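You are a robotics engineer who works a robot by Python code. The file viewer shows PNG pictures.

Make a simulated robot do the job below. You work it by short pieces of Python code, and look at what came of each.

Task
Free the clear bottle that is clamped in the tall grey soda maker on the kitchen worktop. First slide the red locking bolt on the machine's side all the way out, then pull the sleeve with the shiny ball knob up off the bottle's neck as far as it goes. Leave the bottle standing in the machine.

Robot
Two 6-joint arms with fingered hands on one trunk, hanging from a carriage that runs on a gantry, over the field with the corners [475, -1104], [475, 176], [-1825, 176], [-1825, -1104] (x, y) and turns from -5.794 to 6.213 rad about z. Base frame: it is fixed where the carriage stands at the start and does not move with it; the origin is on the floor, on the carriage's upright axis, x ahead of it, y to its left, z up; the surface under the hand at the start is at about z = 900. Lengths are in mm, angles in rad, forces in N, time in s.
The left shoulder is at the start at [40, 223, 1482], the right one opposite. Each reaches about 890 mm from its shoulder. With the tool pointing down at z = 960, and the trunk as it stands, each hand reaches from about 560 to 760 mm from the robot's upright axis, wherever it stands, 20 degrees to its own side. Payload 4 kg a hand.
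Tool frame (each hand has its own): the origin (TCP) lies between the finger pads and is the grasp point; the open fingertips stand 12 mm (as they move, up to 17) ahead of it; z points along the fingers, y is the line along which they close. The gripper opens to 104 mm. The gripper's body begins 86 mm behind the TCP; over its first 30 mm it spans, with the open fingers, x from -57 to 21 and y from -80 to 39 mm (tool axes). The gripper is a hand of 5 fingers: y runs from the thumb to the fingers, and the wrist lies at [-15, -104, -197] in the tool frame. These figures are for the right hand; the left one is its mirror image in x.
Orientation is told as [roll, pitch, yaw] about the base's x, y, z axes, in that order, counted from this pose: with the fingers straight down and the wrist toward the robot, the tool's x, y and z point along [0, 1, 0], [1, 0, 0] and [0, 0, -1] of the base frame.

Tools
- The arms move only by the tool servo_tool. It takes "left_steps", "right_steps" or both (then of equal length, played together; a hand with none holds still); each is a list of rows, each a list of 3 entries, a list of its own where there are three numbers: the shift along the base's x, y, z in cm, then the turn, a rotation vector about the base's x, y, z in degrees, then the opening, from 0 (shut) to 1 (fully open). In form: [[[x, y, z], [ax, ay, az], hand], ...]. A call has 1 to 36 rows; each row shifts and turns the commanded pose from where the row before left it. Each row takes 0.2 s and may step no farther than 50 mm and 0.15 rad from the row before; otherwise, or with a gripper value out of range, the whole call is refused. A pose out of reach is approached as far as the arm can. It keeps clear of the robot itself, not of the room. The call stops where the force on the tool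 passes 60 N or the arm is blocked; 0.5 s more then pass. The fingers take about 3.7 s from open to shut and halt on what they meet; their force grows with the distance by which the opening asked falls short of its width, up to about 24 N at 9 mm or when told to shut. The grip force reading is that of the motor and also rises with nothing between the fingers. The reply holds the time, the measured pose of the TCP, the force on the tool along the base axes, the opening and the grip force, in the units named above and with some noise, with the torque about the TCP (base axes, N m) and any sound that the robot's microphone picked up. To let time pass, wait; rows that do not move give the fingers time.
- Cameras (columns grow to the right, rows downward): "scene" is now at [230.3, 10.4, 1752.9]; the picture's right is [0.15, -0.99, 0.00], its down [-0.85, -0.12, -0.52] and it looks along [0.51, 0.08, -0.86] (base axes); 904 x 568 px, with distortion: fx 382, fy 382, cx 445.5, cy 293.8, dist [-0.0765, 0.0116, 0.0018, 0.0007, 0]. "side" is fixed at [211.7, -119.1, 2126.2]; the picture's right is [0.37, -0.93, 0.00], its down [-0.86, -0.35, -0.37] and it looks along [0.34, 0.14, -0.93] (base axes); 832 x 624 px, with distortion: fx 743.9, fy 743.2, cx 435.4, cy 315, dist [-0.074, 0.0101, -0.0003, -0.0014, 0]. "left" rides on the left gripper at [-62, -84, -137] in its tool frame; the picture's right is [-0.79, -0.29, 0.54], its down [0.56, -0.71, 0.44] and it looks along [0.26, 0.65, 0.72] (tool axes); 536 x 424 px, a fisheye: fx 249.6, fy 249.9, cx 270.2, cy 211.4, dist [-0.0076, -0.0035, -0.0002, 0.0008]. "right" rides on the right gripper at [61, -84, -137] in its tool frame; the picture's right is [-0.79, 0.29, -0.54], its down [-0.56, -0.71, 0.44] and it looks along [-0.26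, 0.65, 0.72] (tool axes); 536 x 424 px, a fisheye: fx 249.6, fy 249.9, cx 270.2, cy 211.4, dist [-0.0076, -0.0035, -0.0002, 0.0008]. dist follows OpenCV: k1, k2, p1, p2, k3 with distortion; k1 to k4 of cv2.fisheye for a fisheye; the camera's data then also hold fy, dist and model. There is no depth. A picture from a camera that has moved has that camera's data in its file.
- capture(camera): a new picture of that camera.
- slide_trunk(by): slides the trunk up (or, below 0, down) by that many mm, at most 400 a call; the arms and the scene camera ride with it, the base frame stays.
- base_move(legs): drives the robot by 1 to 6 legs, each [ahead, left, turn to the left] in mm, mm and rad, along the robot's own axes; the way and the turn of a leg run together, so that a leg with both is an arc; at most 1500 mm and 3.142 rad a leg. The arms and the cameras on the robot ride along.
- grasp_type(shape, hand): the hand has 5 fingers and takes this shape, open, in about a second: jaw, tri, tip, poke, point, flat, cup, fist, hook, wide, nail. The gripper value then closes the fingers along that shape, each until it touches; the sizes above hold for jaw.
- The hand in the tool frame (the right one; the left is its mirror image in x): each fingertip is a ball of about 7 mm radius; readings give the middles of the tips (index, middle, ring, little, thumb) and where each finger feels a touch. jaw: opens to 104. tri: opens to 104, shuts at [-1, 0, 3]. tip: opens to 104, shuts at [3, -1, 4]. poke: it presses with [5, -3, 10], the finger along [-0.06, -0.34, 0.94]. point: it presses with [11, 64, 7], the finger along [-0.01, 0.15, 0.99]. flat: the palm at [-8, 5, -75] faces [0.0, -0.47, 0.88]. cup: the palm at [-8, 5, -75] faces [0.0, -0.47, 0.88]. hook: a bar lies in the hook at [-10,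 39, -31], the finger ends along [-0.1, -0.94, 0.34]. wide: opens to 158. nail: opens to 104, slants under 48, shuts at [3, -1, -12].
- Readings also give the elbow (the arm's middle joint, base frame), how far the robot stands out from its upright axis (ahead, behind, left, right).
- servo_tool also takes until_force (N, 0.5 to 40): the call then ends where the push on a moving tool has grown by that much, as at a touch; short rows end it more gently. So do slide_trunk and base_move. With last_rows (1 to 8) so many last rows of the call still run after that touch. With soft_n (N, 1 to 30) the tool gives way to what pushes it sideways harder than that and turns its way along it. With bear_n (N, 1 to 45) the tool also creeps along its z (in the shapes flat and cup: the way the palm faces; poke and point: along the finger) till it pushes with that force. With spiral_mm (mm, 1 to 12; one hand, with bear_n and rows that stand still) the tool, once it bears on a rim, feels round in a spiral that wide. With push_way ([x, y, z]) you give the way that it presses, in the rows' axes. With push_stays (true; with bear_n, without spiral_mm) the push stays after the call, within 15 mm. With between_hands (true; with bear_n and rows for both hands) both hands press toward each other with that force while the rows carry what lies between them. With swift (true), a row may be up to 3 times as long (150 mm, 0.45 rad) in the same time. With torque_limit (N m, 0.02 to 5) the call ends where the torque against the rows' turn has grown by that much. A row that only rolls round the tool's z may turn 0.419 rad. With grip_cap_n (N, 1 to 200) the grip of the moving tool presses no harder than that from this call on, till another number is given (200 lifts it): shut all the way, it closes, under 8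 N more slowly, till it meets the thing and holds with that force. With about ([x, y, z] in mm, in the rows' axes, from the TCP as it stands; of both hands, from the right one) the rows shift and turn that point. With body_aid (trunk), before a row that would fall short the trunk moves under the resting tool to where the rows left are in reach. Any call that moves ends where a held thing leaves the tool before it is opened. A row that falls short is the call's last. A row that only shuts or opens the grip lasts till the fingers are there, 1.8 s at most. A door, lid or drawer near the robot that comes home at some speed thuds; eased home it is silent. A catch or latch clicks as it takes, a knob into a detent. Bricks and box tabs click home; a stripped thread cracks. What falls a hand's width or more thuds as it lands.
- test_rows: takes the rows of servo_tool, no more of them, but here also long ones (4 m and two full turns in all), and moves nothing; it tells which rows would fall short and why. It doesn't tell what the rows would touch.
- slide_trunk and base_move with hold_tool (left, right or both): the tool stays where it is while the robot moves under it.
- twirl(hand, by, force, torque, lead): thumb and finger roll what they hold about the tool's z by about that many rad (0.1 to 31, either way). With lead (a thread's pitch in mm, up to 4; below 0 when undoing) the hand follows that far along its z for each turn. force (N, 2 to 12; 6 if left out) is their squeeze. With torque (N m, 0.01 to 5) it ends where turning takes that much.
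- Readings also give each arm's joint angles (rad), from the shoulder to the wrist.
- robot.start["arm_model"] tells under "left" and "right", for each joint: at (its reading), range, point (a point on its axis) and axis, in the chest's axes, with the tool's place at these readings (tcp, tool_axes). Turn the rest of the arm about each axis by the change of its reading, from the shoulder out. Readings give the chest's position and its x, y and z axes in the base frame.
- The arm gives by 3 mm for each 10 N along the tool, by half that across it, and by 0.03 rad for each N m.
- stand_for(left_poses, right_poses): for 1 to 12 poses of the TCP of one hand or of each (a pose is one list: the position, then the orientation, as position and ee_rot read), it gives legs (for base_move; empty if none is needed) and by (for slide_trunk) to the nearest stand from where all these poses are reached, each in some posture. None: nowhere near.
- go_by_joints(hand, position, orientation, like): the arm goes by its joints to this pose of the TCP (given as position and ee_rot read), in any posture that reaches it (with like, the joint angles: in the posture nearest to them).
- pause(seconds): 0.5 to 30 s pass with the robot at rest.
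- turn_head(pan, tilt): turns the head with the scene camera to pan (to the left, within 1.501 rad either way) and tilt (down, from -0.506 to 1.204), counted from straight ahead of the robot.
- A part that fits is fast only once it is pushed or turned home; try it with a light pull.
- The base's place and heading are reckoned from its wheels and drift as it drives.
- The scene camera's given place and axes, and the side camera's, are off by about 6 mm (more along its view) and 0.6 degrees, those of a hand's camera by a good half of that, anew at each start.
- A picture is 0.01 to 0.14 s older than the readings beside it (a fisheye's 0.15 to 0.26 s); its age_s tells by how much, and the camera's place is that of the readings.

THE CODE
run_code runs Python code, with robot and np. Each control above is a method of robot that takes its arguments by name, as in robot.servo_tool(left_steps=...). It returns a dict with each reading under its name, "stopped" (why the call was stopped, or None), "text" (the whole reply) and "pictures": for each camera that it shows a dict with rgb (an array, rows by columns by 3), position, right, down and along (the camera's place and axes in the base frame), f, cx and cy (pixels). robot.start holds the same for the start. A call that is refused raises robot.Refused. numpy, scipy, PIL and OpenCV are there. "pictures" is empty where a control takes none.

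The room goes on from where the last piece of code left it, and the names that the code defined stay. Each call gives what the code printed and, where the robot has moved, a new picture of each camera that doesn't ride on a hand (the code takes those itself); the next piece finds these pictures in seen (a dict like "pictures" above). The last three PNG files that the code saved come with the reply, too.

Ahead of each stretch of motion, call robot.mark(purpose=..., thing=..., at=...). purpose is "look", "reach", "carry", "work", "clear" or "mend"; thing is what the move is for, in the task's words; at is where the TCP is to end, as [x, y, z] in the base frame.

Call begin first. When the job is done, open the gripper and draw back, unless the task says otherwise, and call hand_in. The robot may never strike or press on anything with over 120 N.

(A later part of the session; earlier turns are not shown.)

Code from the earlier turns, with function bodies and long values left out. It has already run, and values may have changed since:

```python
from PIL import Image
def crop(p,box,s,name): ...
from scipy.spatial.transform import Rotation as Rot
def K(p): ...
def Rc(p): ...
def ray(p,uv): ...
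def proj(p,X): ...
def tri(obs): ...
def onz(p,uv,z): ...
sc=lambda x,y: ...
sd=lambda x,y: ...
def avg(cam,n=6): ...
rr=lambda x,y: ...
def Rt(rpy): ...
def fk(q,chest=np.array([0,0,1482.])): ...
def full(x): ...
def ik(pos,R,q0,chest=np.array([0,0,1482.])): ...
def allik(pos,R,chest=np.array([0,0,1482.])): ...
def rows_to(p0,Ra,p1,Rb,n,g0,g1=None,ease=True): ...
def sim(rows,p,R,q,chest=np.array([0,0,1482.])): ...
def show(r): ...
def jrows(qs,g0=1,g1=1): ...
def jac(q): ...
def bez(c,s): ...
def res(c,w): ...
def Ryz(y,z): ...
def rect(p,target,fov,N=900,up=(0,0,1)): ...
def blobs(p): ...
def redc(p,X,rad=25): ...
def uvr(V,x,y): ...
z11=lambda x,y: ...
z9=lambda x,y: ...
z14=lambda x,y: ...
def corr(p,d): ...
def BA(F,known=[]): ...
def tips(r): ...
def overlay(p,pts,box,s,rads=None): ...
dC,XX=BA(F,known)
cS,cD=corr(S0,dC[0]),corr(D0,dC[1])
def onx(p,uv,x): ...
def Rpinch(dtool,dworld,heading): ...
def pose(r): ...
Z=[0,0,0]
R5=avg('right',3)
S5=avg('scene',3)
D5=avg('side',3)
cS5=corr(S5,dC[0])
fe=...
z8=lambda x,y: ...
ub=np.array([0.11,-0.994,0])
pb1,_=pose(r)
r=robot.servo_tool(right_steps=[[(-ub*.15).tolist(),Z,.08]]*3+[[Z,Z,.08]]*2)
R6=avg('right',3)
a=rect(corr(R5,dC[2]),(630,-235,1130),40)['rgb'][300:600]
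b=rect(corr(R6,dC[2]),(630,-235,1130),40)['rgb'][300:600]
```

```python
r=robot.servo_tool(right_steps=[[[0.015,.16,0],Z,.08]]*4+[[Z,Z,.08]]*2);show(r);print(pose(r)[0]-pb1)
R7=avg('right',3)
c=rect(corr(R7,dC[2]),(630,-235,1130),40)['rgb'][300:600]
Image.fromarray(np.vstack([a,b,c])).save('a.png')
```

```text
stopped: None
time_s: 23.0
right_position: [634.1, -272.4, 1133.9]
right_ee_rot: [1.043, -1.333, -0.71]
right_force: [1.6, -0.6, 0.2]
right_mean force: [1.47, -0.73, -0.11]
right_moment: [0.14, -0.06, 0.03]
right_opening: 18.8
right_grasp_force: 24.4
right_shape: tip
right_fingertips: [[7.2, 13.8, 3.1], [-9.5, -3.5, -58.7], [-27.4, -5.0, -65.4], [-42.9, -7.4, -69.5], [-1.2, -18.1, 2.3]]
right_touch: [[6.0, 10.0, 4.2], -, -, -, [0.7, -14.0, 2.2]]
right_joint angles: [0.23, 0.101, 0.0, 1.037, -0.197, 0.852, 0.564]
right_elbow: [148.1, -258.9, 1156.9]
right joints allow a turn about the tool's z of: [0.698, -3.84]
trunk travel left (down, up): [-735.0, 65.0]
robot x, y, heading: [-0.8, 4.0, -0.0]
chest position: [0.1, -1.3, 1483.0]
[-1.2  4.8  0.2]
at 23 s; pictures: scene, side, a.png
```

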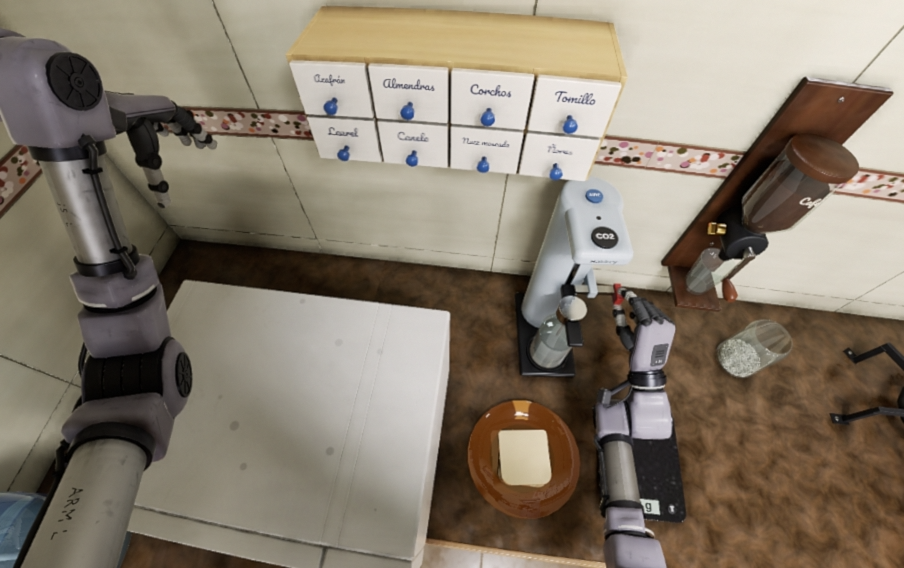

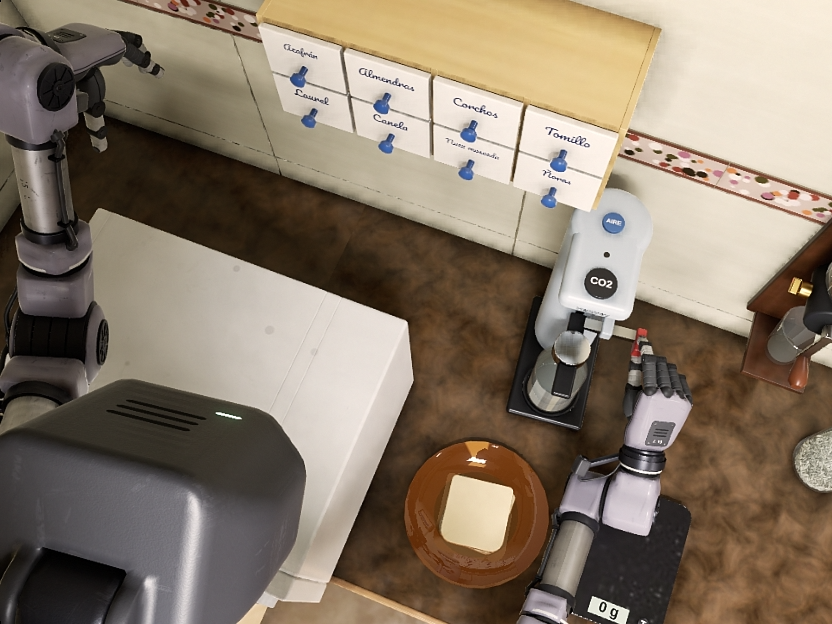

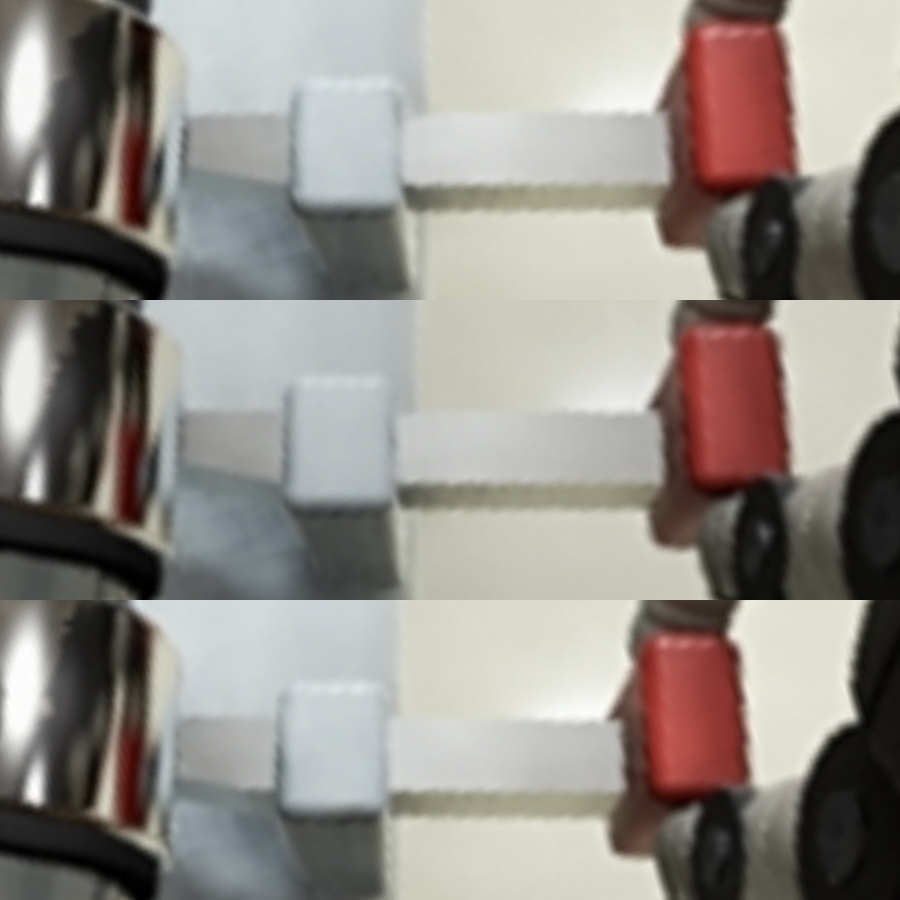

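```python
robot.mark(purpose='work',thing='red locking bolt',at=pb1.round().tolist())
r=robot.servo_tool(right_steps=[[(ub*d).tolist(),Z,.08] for d in (.25,.25,.2,.15)]+[[Z,Z,.08]]*2,until_force=6);show(r);print(pose(r)[0]-pb1)
R8=avg('right',3)
d=rect(corr(R8,dC[2]),(630,-235,1130),40)['rgb'][300:600]
Image.fromarray(np.vstack([a,d])).save('a.png')
```

```text
stopped: None
time_s: 24.4
right_position: [634.3, -278.2, 1134.8]
right_ee_rot: [1.037, -1.334, -0.702]
right_force: [-0.6, 3.9, 0.3]
right_mean force: [-0.12, 3.41, 0.35]
right_moment: [0.0, -0.08, 0.01]
right_opening: 18.8
right_grasp_force: 24.4
right_shape: tip
right_fingertips: [[7.2, 13.8, 3.1], [-9.5, -3.5, -58.7], [-27.4, -5.0, -65.4], [-42.9, -7.4, -69.5], [-0.1, -17.8, 2.9]]
right_touch: [[6.2, 9.8, 4.0], -, -, -, [0.4, -14.5, 2.2]]
right_joint angles: [0.237, 0.113, 0.0, 1.025, -0.195, 0.859, 0.572]
right_elbow: [152.9, -261.6, 1157.4]
right joints allow a turn about the tool's z of: [0.698, -3.84]
trunk travel left (down, up): [-735.0, 65.0]
robot x, y, heading: [-0.8, 4.0, -0.0]
chest position: [-0.0, -0.9, 1483.0]
[-1.  -1.   1.1]
at 24 s; pictures: scene, side, a.png
```

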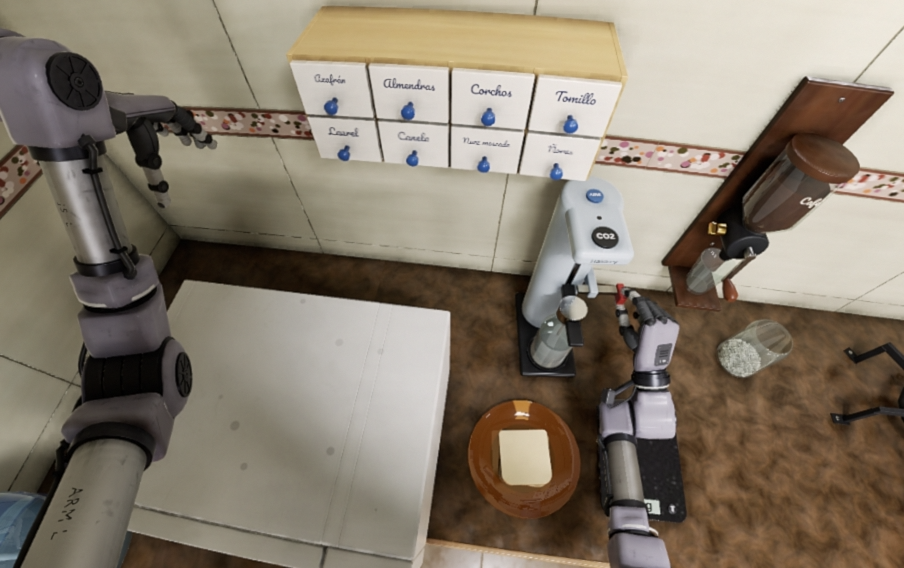

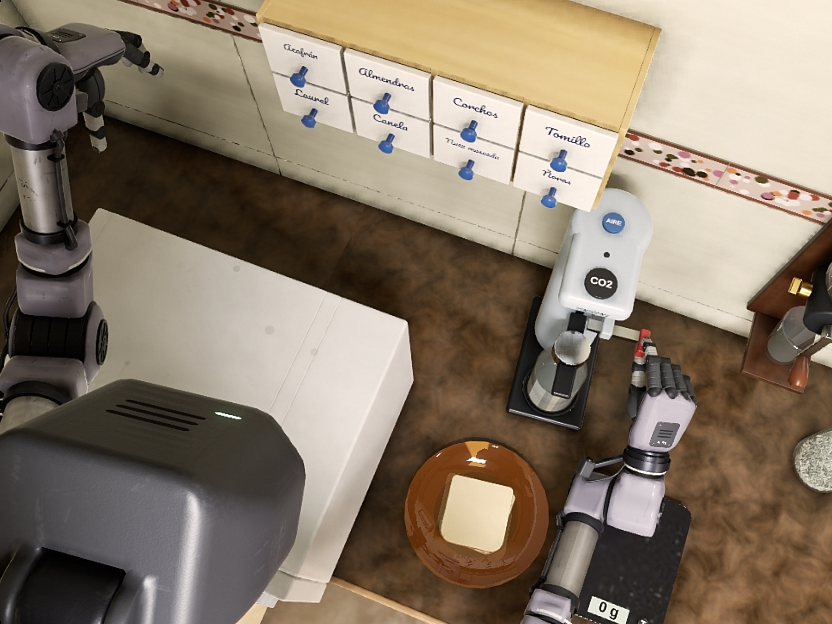

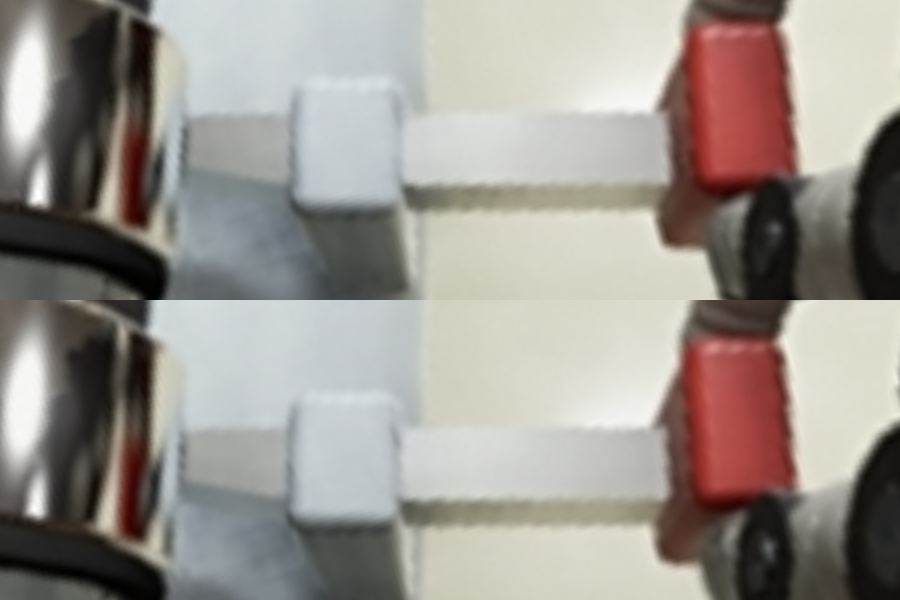

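```python
def bezrows(pts,Ra,Rb_,n,g):
    pts=np.array(pts,float);u=np.linspace(0,1,n+1);s=.5*u+.5*(3*u**2-2*u**3)
    from math import comb
    k=len(pts)-1;C=np.array([sum(comb(k,i)*(1-t)**(k-i)*t**i*pts[i] for i in range(k+1)) for t in s])
    rv=np.degrees(Rot.from_matrix(Rb_@Ra.T).as_rotvec())
    return [[(d/10).tolist(),(rv*ds).tolist(),g] for d,ds in zip(np.diff(C,axis=0),np.diff(s))],C
Rs=Rpinch([6.3,30,0],[np.sin(np.radians(5)),0,np.cos(np.radians(5))],20)
Gs=np.array([547,-185.5,1117.5])-Rs@np.array([3.3,-1.5,3])
p,R=pose(r)
rw,C=bezrows([p,p+[-65,-14,0],Gs+[-8,-70,0],Gs],R,Rs,11,.42)
t=robot.test_rows(right_steps=rw+rows_to(Gs,Rs,Gs+[0,0,150],Rs,5,0))['text'];print(t,C.round())
assert t.startswith('every')
robot.mark(purpose='clear',thing='red locking bolt',at=p.round().tolist())
r=robot.servo_tool(right_steps=[[Z,Z,.42]]);print(r['right_opening'],r['right_position'])
assert r['right_opening']>36
p,R=pose(r)
rw,C=bezrows([p,p+[-65,-14,0],Gs+[-8,-70,0],Gs],R,Rs,11,.42)
robot.mark(purpose='reach',thing='sleeve with the shiny ball knob',at=Gs.round().tolist())
r=robot.servo_tool(right_steps=rw);show(r);print(tips(r)[[0,4]])
R9=avg('right',3);S9=avg('scene',3);D9=avg('side',3)
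Image.fromarray(rect(corr(R9,dC[2]),(560,-195,1120),70)['rgb']).save('a.png')
crop(S9,(535,260,645,380),8,'b.png');crop(D9,(530,300,665,430),7,'c.png')
```

```text
every row is in reach
right fingertips at the last pose, as now bent (base frame): [[548.0, -186.0, 1283.0], [493.0, -220.0, 1268.0], [492.0, -237.0, 1263.0], [492.0, -253.0, 1257.0], [546.0, -187.0, 1251.0]] [[ 634. -278. 1135.]
 [ 623. -280. 1135.]
 [ 610. -281. 1134.]
 [ 595. -281. 1133.]
 [ 581. -277. 1131.]
 [ 568. -270. 1128.]
 [ 558. -260. 1125.]
 [ 550. -247. 1123.]
 [ 546. -232. 1121.]
 [ 544. -216. 1119.]
 [ 544. -201. 1119.]
 [ 545. -190. 1118.]]
42.5 [634.6, -277.8, 1134.7]
stopped: None
time_s: 29.1
right_position: [544.6, -191.3, 1118.4]
right_ee_rot: [1.217, -1.322, -0.878]
right_force: [-0.7, -0.3, -0.3]
right_moment: [-0.03, 0.04, 0.03]
right_opening: 42.4
right_grasp_force: 0.1
right_shape: tip
right_fingertips: [[8.5, 28.5, 4.2], [-9.7, -3.6, -47.6], [-25.7, -7.7, -54.9], [-41.7, -9.7, -61.7], [0.6, -30.1, 3.3]]
right_joint angles: [-0.037, -0.07, 0.0, 1.312, -0.264, 0.852, 0.485]
right_elbow: [56.4, -200.7, 1136.3]
right joints allow a turn about the tool's z of: [0.349, -3.665]
trunk travel left (down, up): [-735.0, 65.0]
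robot x, y, heading: [-0.8, 4.0, -0.0]
chest position: [0.1, -1.3, 1483.0]
[[ 550.34 -187.44 1147.63]
 [ 542.77 -183.92 1089.08]]
at 29 s; pictures: scene, side, a.png, b.png, c.png
```

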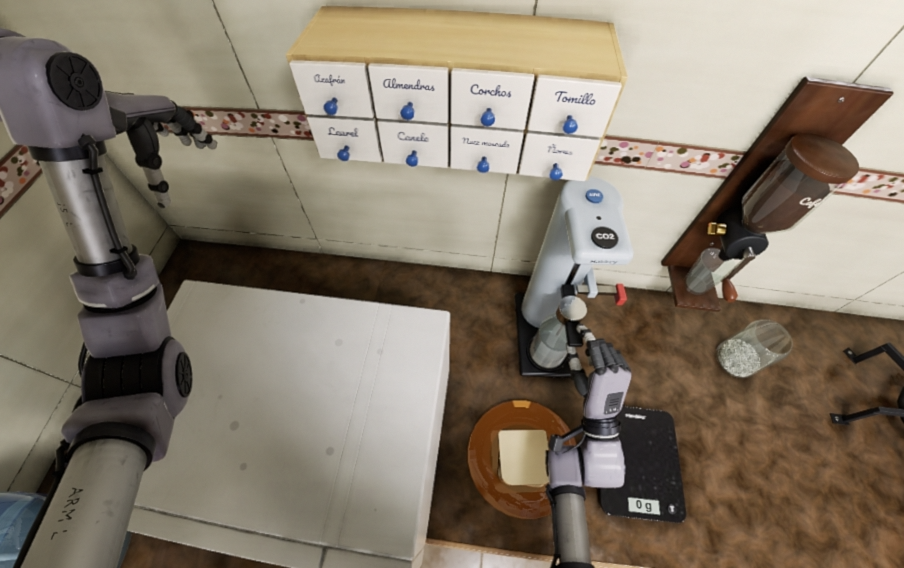

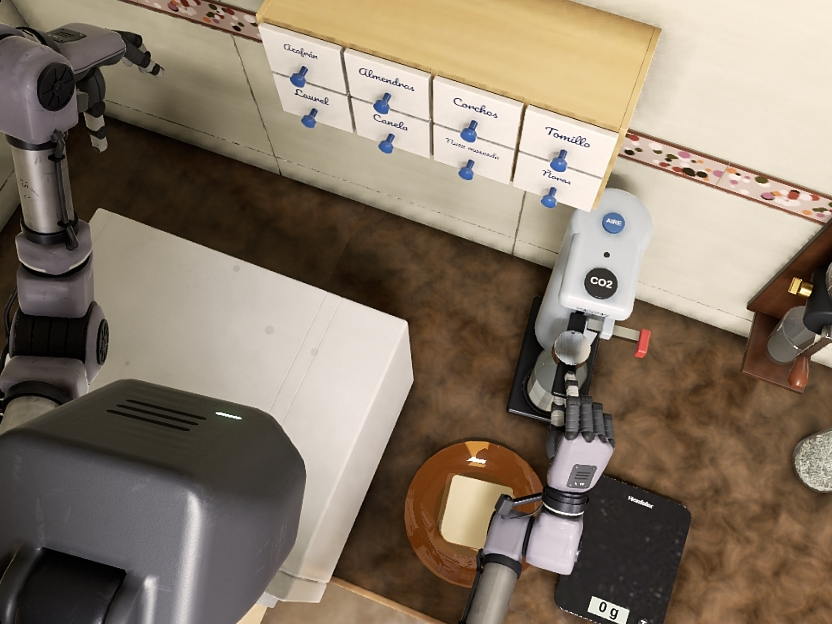

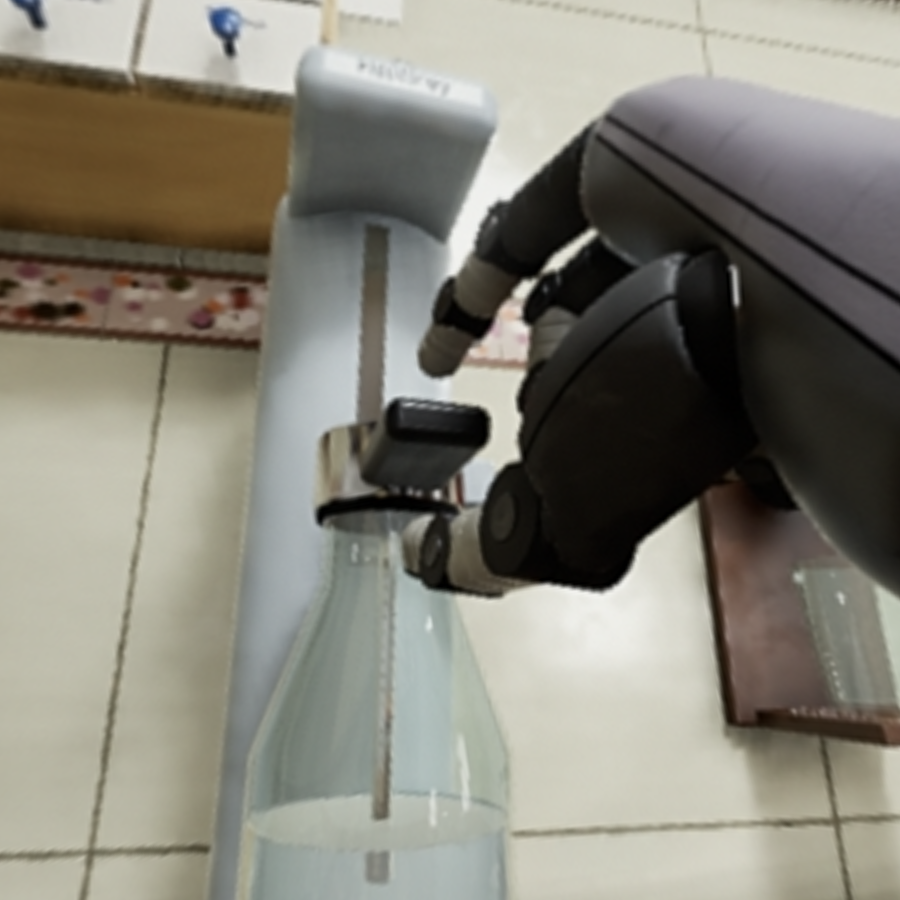

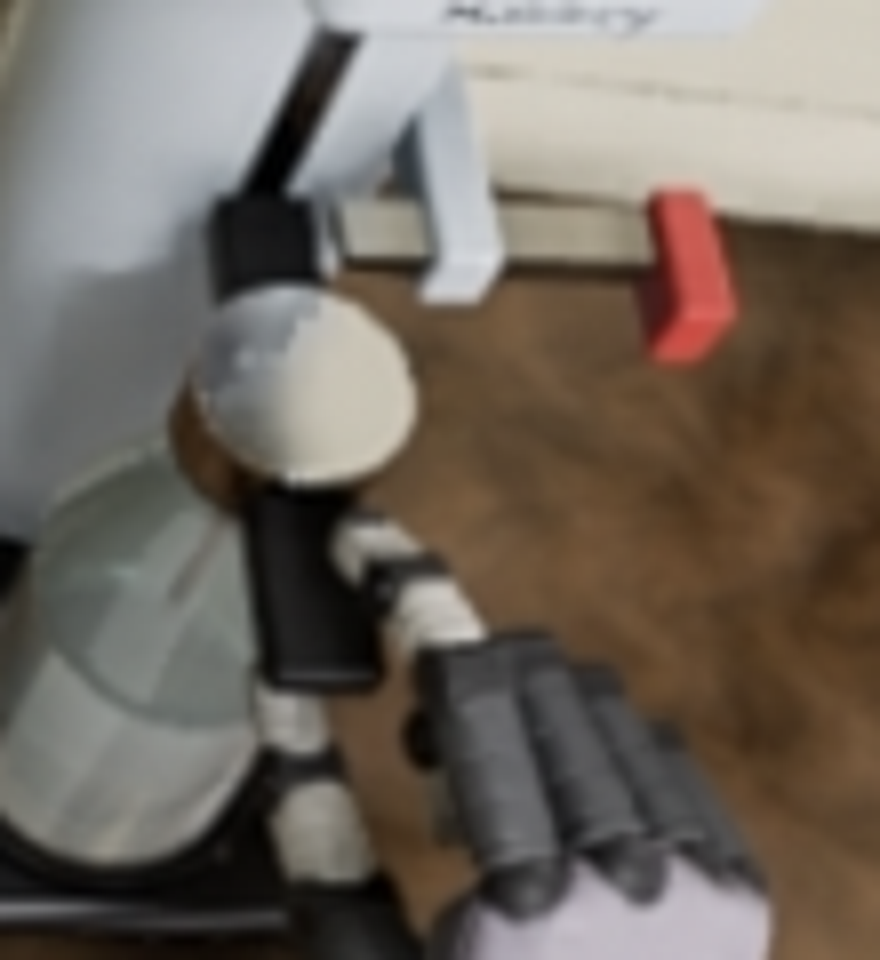

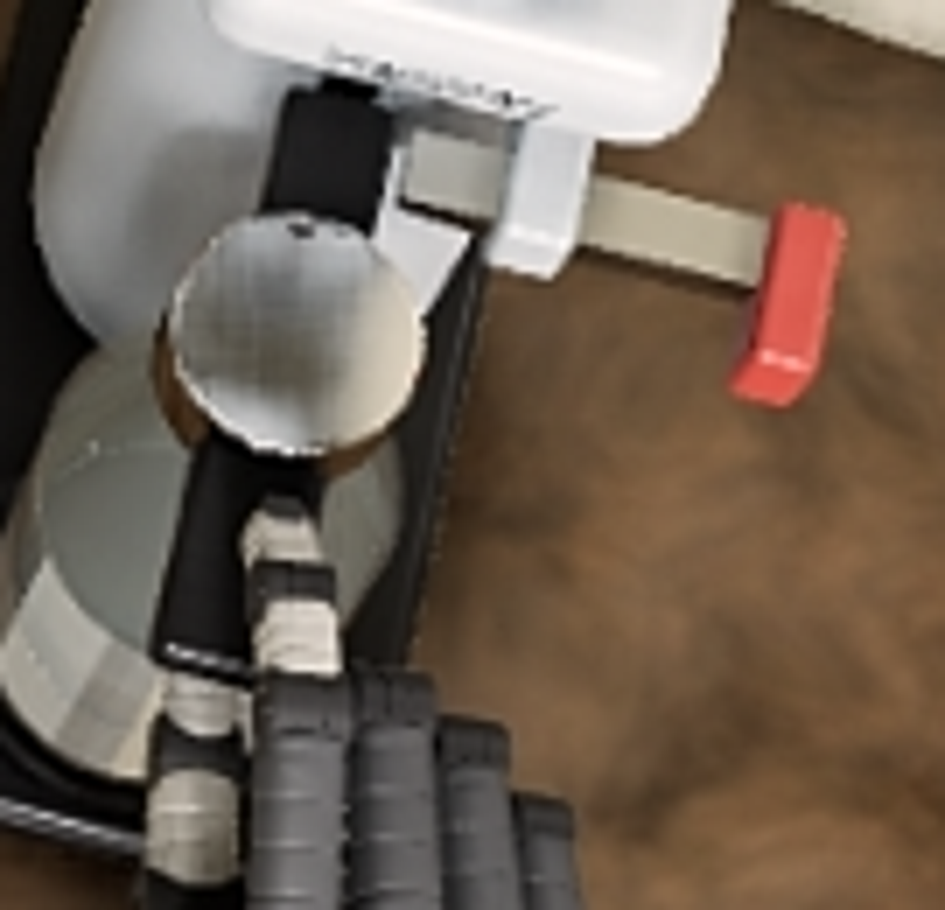

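```python
V9=rect(corr(R9,dC[2]),(560,-195,1120),70)
print('rail top',onx(V9,(377,226),651),'under head',onx(V9,(377,215),657),'nozzle tip',onx(V9,(378,882),597),'sleeve bottom',onx(V9,(320,520),597))
r=robot.servo_tool(right_steps=[[Z,Z,0.],[Z,Z,0.],[Z,Z,0.]]);show(r)
ps0,_=pose(r)
if r['right_opening']>4 and r['right_grasp_force']>10:
    robot.mark(purpose='work',thing='sleeve with the shiny ball knob',at=(ps0+[0,0,125]).round().tolist())
    r=robot.servo_tool(right_steps=[[[0,0,d],Z,0.] for d in [.2,.3,.4,.4,.4,.4]],until_force=10);show(r);print(pose(r)[0]-ps0)
R10=avg('right',3)
Image.fromarray(rect(corr(R10,dC[2]),(560,-195,1120),70)['rgb']).save('a.png')
```

```text
rail top [ 651.  -173.5 1267. ] under head [ 657.  -173.5 1278.3] nozzle tip [ 597.  -180.2  999.4] sleeve bottom [ 597.  -156.9 1105.3]
stopped: None
time_s: 31.5
right_position: [544.9, -190.5, 1120.5]
right_ee_rot: [1.242, -1.318, -0.899]
right_force: [-0.2, -0.2, 3.1]
right_mean force: [-0.26, 0.25, 1.46]
right_moment: [0.14, -0.07, -0.03]
right_opening: 1.7
right_grasp_force: 24.1
right_shape: tip
right_fingertips: [[5.5, 8.5, 4.7], [-9.6, -3.3, -55.1], [-26.3, -6.9, -63.3], [-42.2, -8.5, -68.0], [-0.5, -11.9, 2.3]]
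right_touch: [[4.7, 4.0, 5.6], -, -, -, [0.2, -6.9, 1.8]]
right_joint angles: [-0.037, -0.072, 0.0, 1.314, -0.262, 0.853, 0.489]
right_elbow: [57.3, -199.3, 1135.6]
right joints allow a turn about the tool's z of: [0.349, -3.665]
trunk travel left (down, up): [-735.0, 65.0]
robot x, y, heading: [-0.8, 4.0, -0.0]
chest position: [0.2, -1.3, 1483.0]
at 32 s; pictures: scene, side, a.png
```

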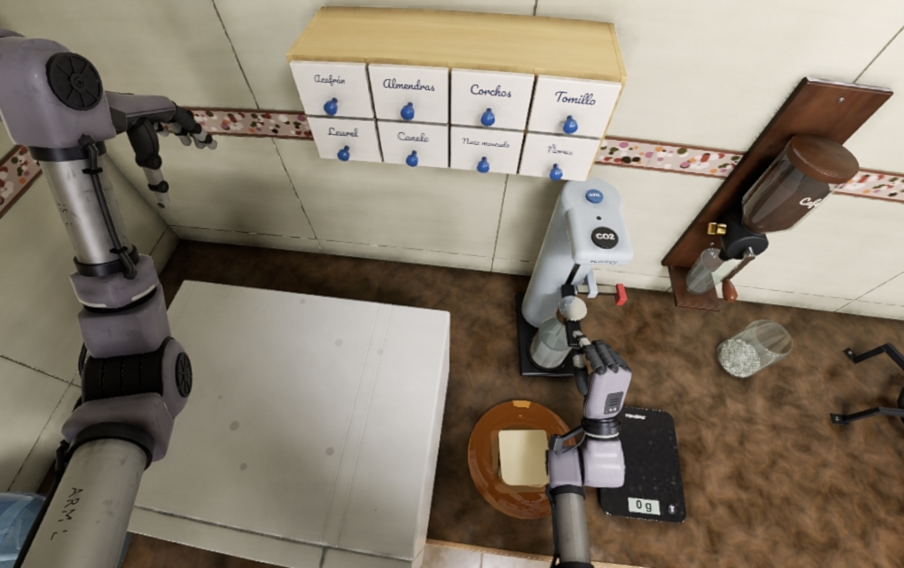

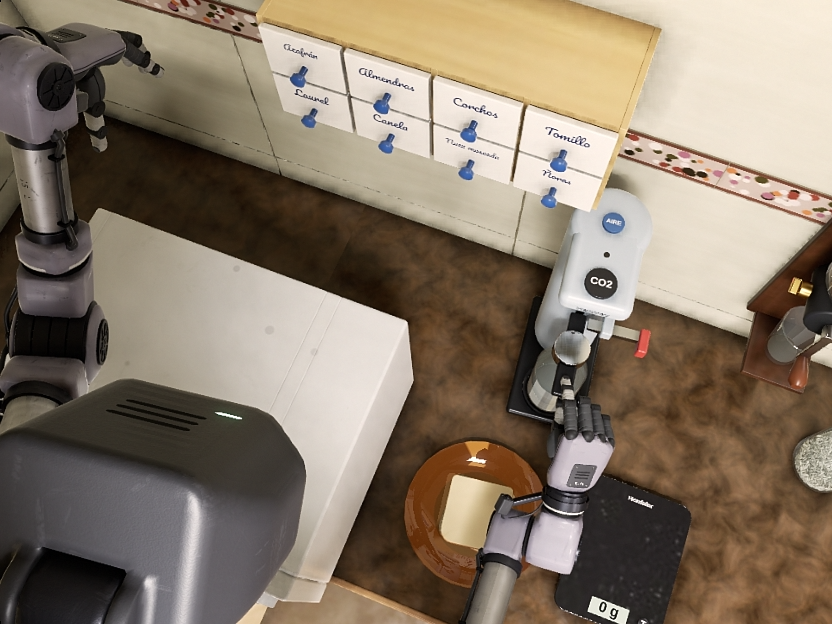

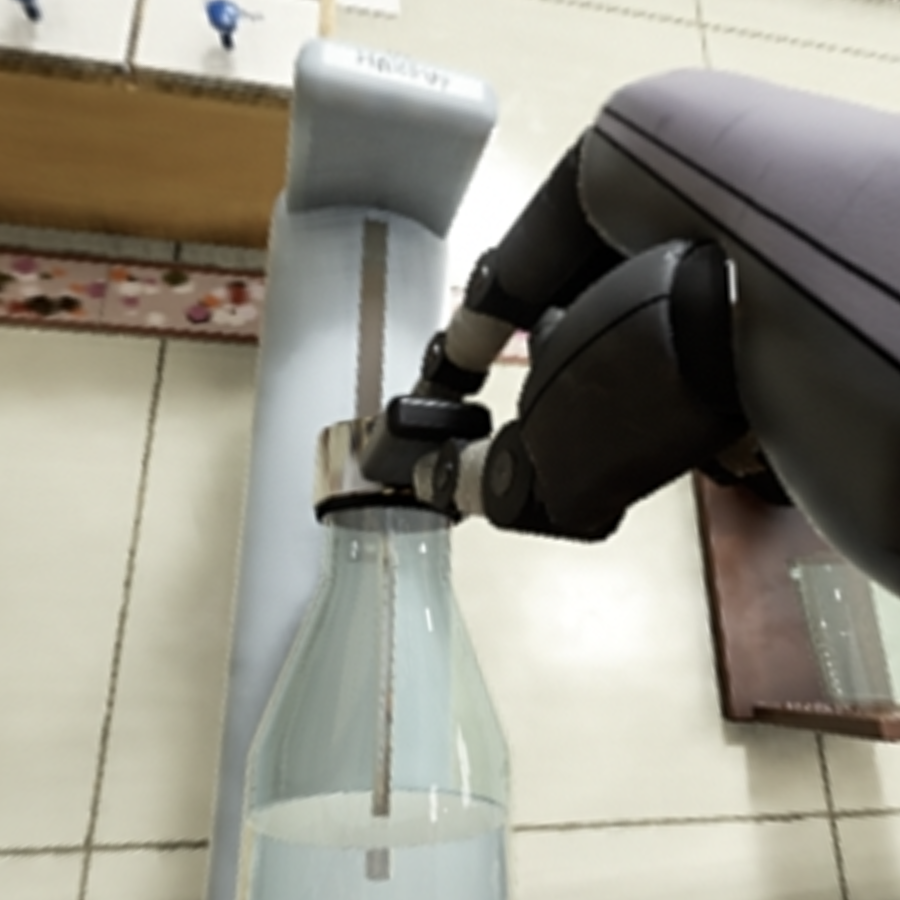

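```python
robot.mark(purpose='work',thing='sleeve with the shiny ball knob',at=(ps0+[0,0,125]).round().tolist())
r=robot.servo_tool(right_steps=[[[0,0,d],Z,0.] for d in [.2,.3,.4,.4,.4,.4]],until_force=12);show(r);print(pose(r)[0]-ps0)
R10=avg('right',3)
Image.fromarray(rect(corr(R10,dC[2]),(560,-195,1120),70)['rgb']).save('a.png')
```

```text
stopped: None
time_s: 33.1
right_position: [545.8, -191.8, 1139.1]
right_ee_rot: [1.233, -1.317, -0.894]
right_force: [0.0, 0.2, -2.7]
right_moment: [0.08, -0.02, -0.06]
right_opening: 1.7
right_grasp_force: 24.0
right_shape: tip
right_fingertips: [[5.7, 6.2, 4.1], [-9.4, -3.4, -59.6], [-26.6, -5.1, -64.8], [-43.5, -6.3, -70.4], [-0.7, -12.7, 3.0]]
right_touch: [[5.2, 2.0, 4.9], -, -, -, [0.0, -9.1, 2.1]]
right_joint angles: [-0.054, -0.075, 0.0, 1.396, -0.281, 0.787, 0.513]
right_elbow: [51.6, -196.2, 1136.5]
right joints allow a turn about the tool's z of: [0.349, -3.665]
trunk travel left (down, up): [-735.0, 65.0]
robot x, y, heading: [-0.8, 4.0, -0.0]
chest position: [-0.0, -1.3, 1483.0]
[ 0.9 -1.3 18.6]
at 33 s; pictures: scene, side, a.png
```

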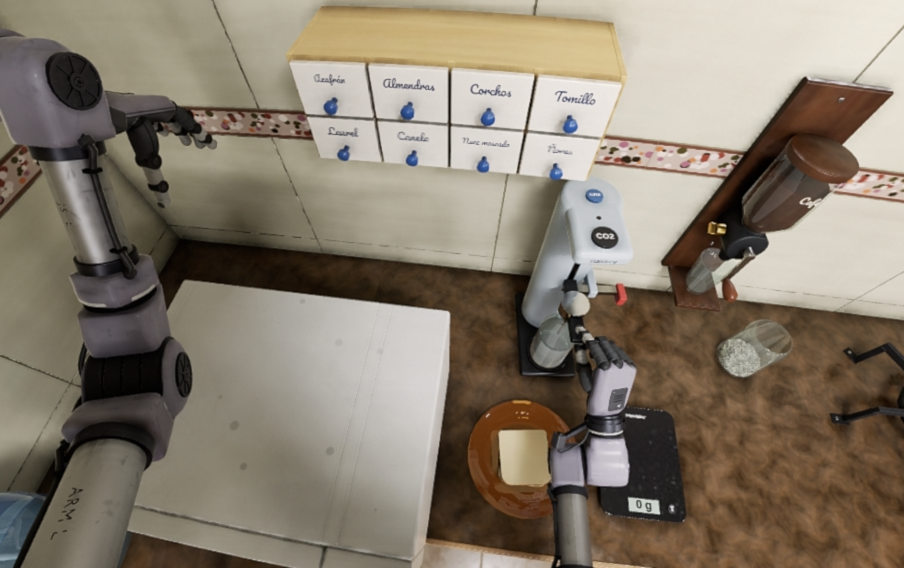

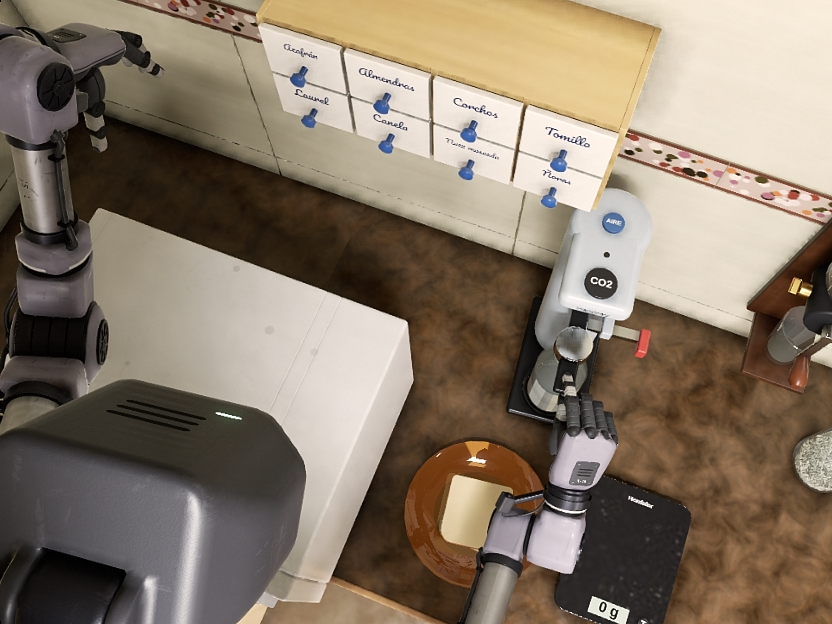

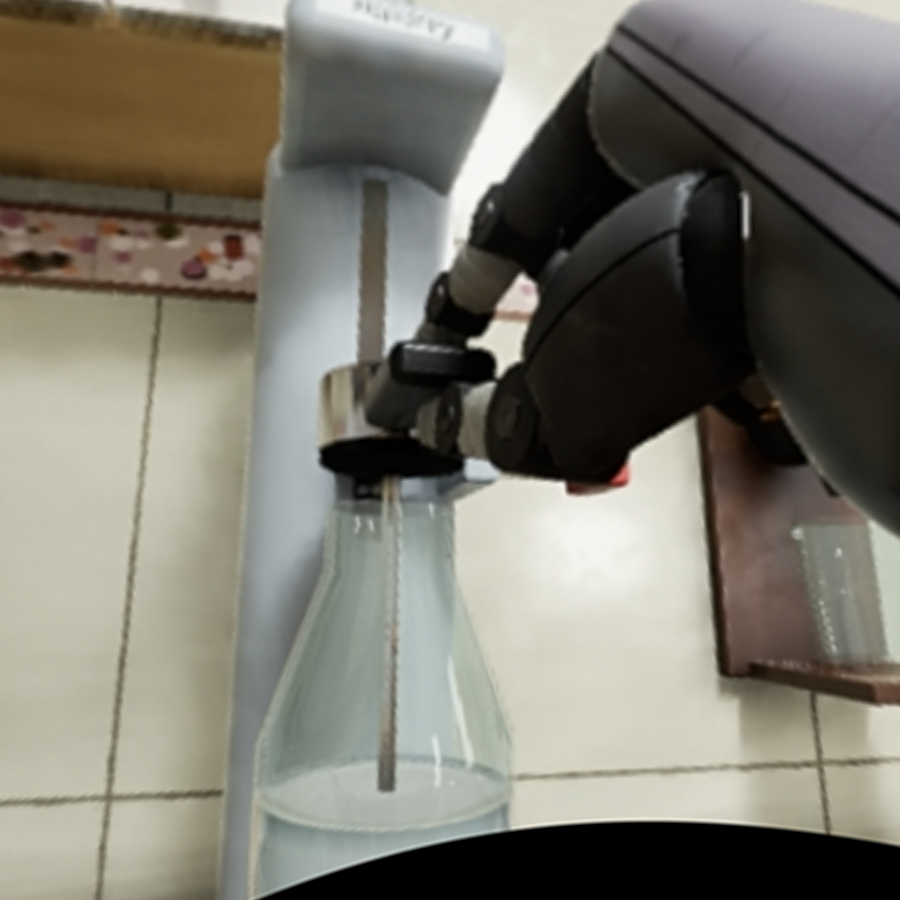

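```python
r=robot.servo_tool(right_steps=[[[0,0,d],Z,0.] for d in [.3]+[.5]*15+[.35]+[.22]*19],until_force=4);show(r);print(pose(r)[0]-ps0)
R11=avg('right',3);S11=avg('scene',3);D11=avg('side',3)
V11=rect(corr(R11,dC[2]),(580,-190,1200),80)
Image.fromarray(V11['rgb']).save('a.png')
crop(S11,(480,160,660,390),5,'b.png')
```

```text
stopped: stopped in row 32 (right hand): the force on the tool changed by as much as was asked; the commanded pose now lies on the row's line, as far along as the tool got
time_s: 39.9
right_position: [546.5, -192.6, 1245.6]
right_ee_rot: [1.23, -1.318, -0.892]
right_force: [1.2, -0.5, -4.7]
right_moment: [0.04, 0.02, -0.06]
right_opening: 1.4
right_grasp_force: 23.6
right_shape: tip
right_fingertips: [[6.2, 4.7, 4.2], [-9.4, -3.4, -59.6], [-26.6, -5.1, -64.8], [-43.5, -6.3, -70.4], [-0.8, -14.6, 3.0]]
right_touch: [[5.1, 1.5, 4.1], -, -, -, [1.9, -9.8, 2.4]]
right_joint angles: [-0.082, -0.091, 0.0, 1.747, -0.459, 0.487, 0.712]
right_elbow: [42.4, -191.0, 1139.1]
right joints allow a turn about the tool's z of: [0.175, -3.665]
trunk travel left (down, up): [-735.0, 65.0]
robot x, y, heading: [-0.8, 4.0, -0.0]
chest position: [-0.1, -1.3, 1483.0]
stopped in row 32 (right hand): the force on the tool changed by as much as was asked; the commanded pose now lies on the row's line, as far along as the tool got
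[  1.6  -2.1 125.1]
at 40 s; pictures: scene, side, a.png, b.png
```

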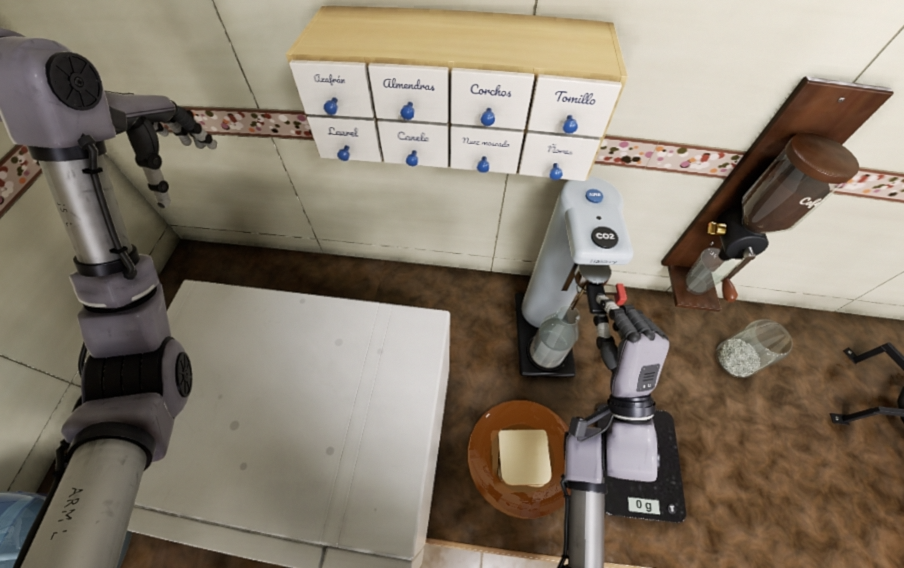

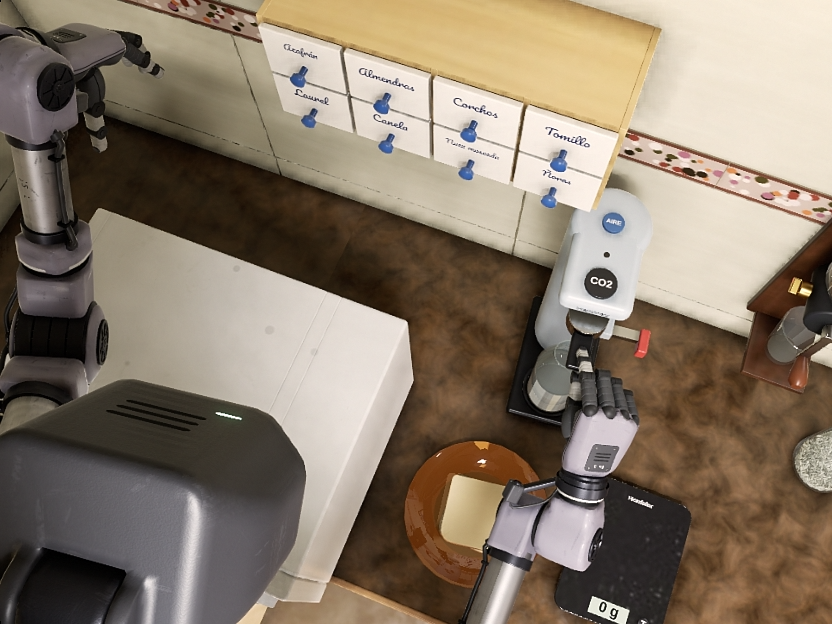

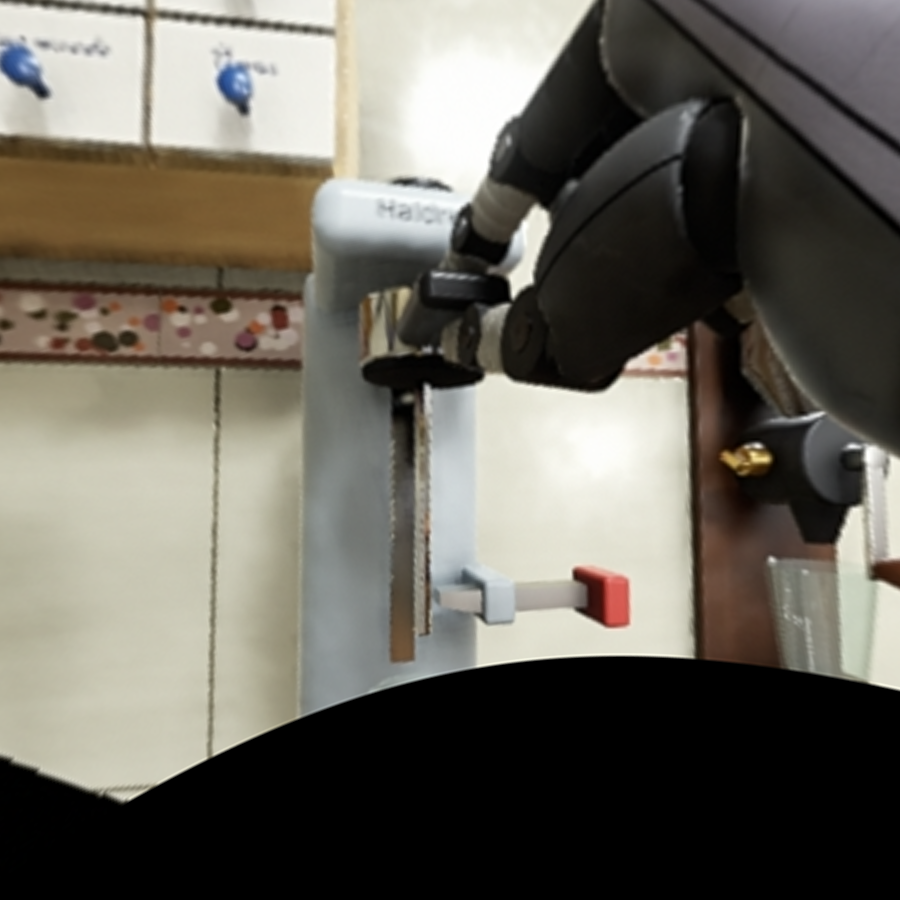

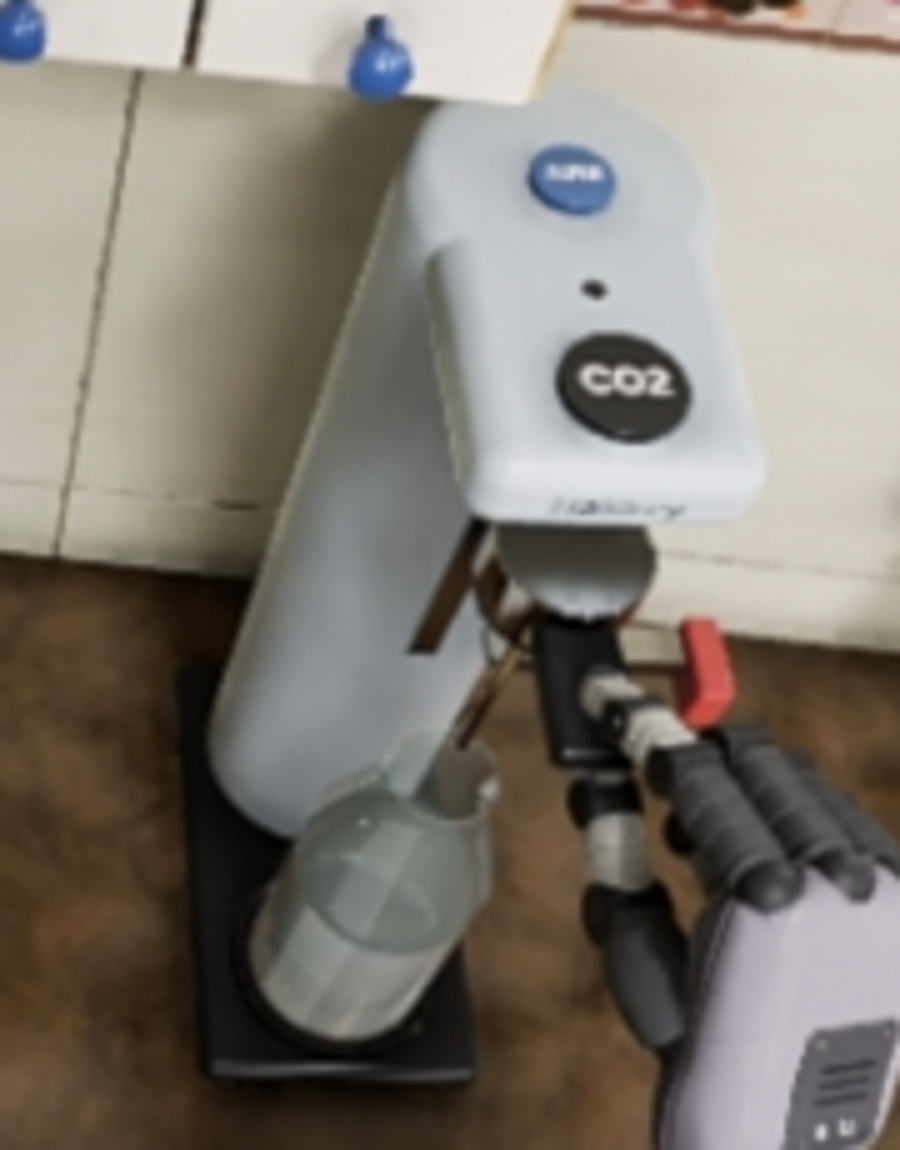

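```python
print('rail bottom',onx(V11,(402,660),652),'nozzle tip',onx(V11,(423,633),597),'sleeve bottom',onx(V11,(364,377),597))
ps1,_=pose(r)
robot.mark(purpose='work',thing='sleeve with the shiny ball knob',at=(ps1+[0,0,4]).round().tolist())
r=robot.servo_tool(right_steps=[[[0,0,.12],Z,0.]]*5+[[Z,Z,0.]]*2,until_force=6.5);show(r);print(pose(r)[0]-ps0)
R12=avg('right',3)
a=rect(corr(R11,dC[2]),(590,-185,1260),40)['rgb'][:,200:700];b=rect(corr(R12,dC[2]),(590,-185,1260),40)['rgb'][:,200:700]
Image.fromarray(np.hstack([a,b])).save('a.png')
```

```text
rail bottom [ 652.  -175.3 1100.4] nozzle tip [ 597.  -181.4 1128.3] sleeve bottom [ 597.  -157.4 1230.1]
stopped: stopped in row 5 (right hand): the force on the tool changed by as much as was asked; the commanded pose now lies on the row's line, as far along as the tool got
time_s: 41.4
right_position: [545.4, -191.2, 1248.2]
right_ee_rot: [1.229, -1.317, -0.889]
right_force: [0.3, 0.4, -8.7]
right_moment: [0.02, 0.0, -0.03]
right_opening: 1.6
right_grasp_force: 24.3
right_shape: tip
right_fingertips: [[6.0, 4.2, 4.3], [-9.4, -3.4, -59.6], [-26.6, -5.1, -64.8], [-43.5, -6.3, -70.4], [-0.9, -14.4, 3.1]]
right_touch: [[5.3, 0.3, 4.1], -, -, -, [-0.2, -10.5, 2.8]]
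right_joint angles: [-0.082, -0.091, 0.0, 1.751, -0.463, 0.482, 0.716]
right_elbow: [42.4, -191.0, 1139.1]
right joints allow a turn about the tool's z of: [0.175, -3.665]
trunk travel left (down, up): [-735.0, 65.0]
robot x, y, heading: [-0.8, 4.0, -0.0]
chest position: [-0.2, -1.2, 1483.1]
stopped in row 5 (right hand): the force on the tool changed by as much as was asked; the commanded pose now lies on the row's line, as far along as the tool got
[  0.5  -0.7 127.7]
at 41 s; pictures: scene, side, a.png
```

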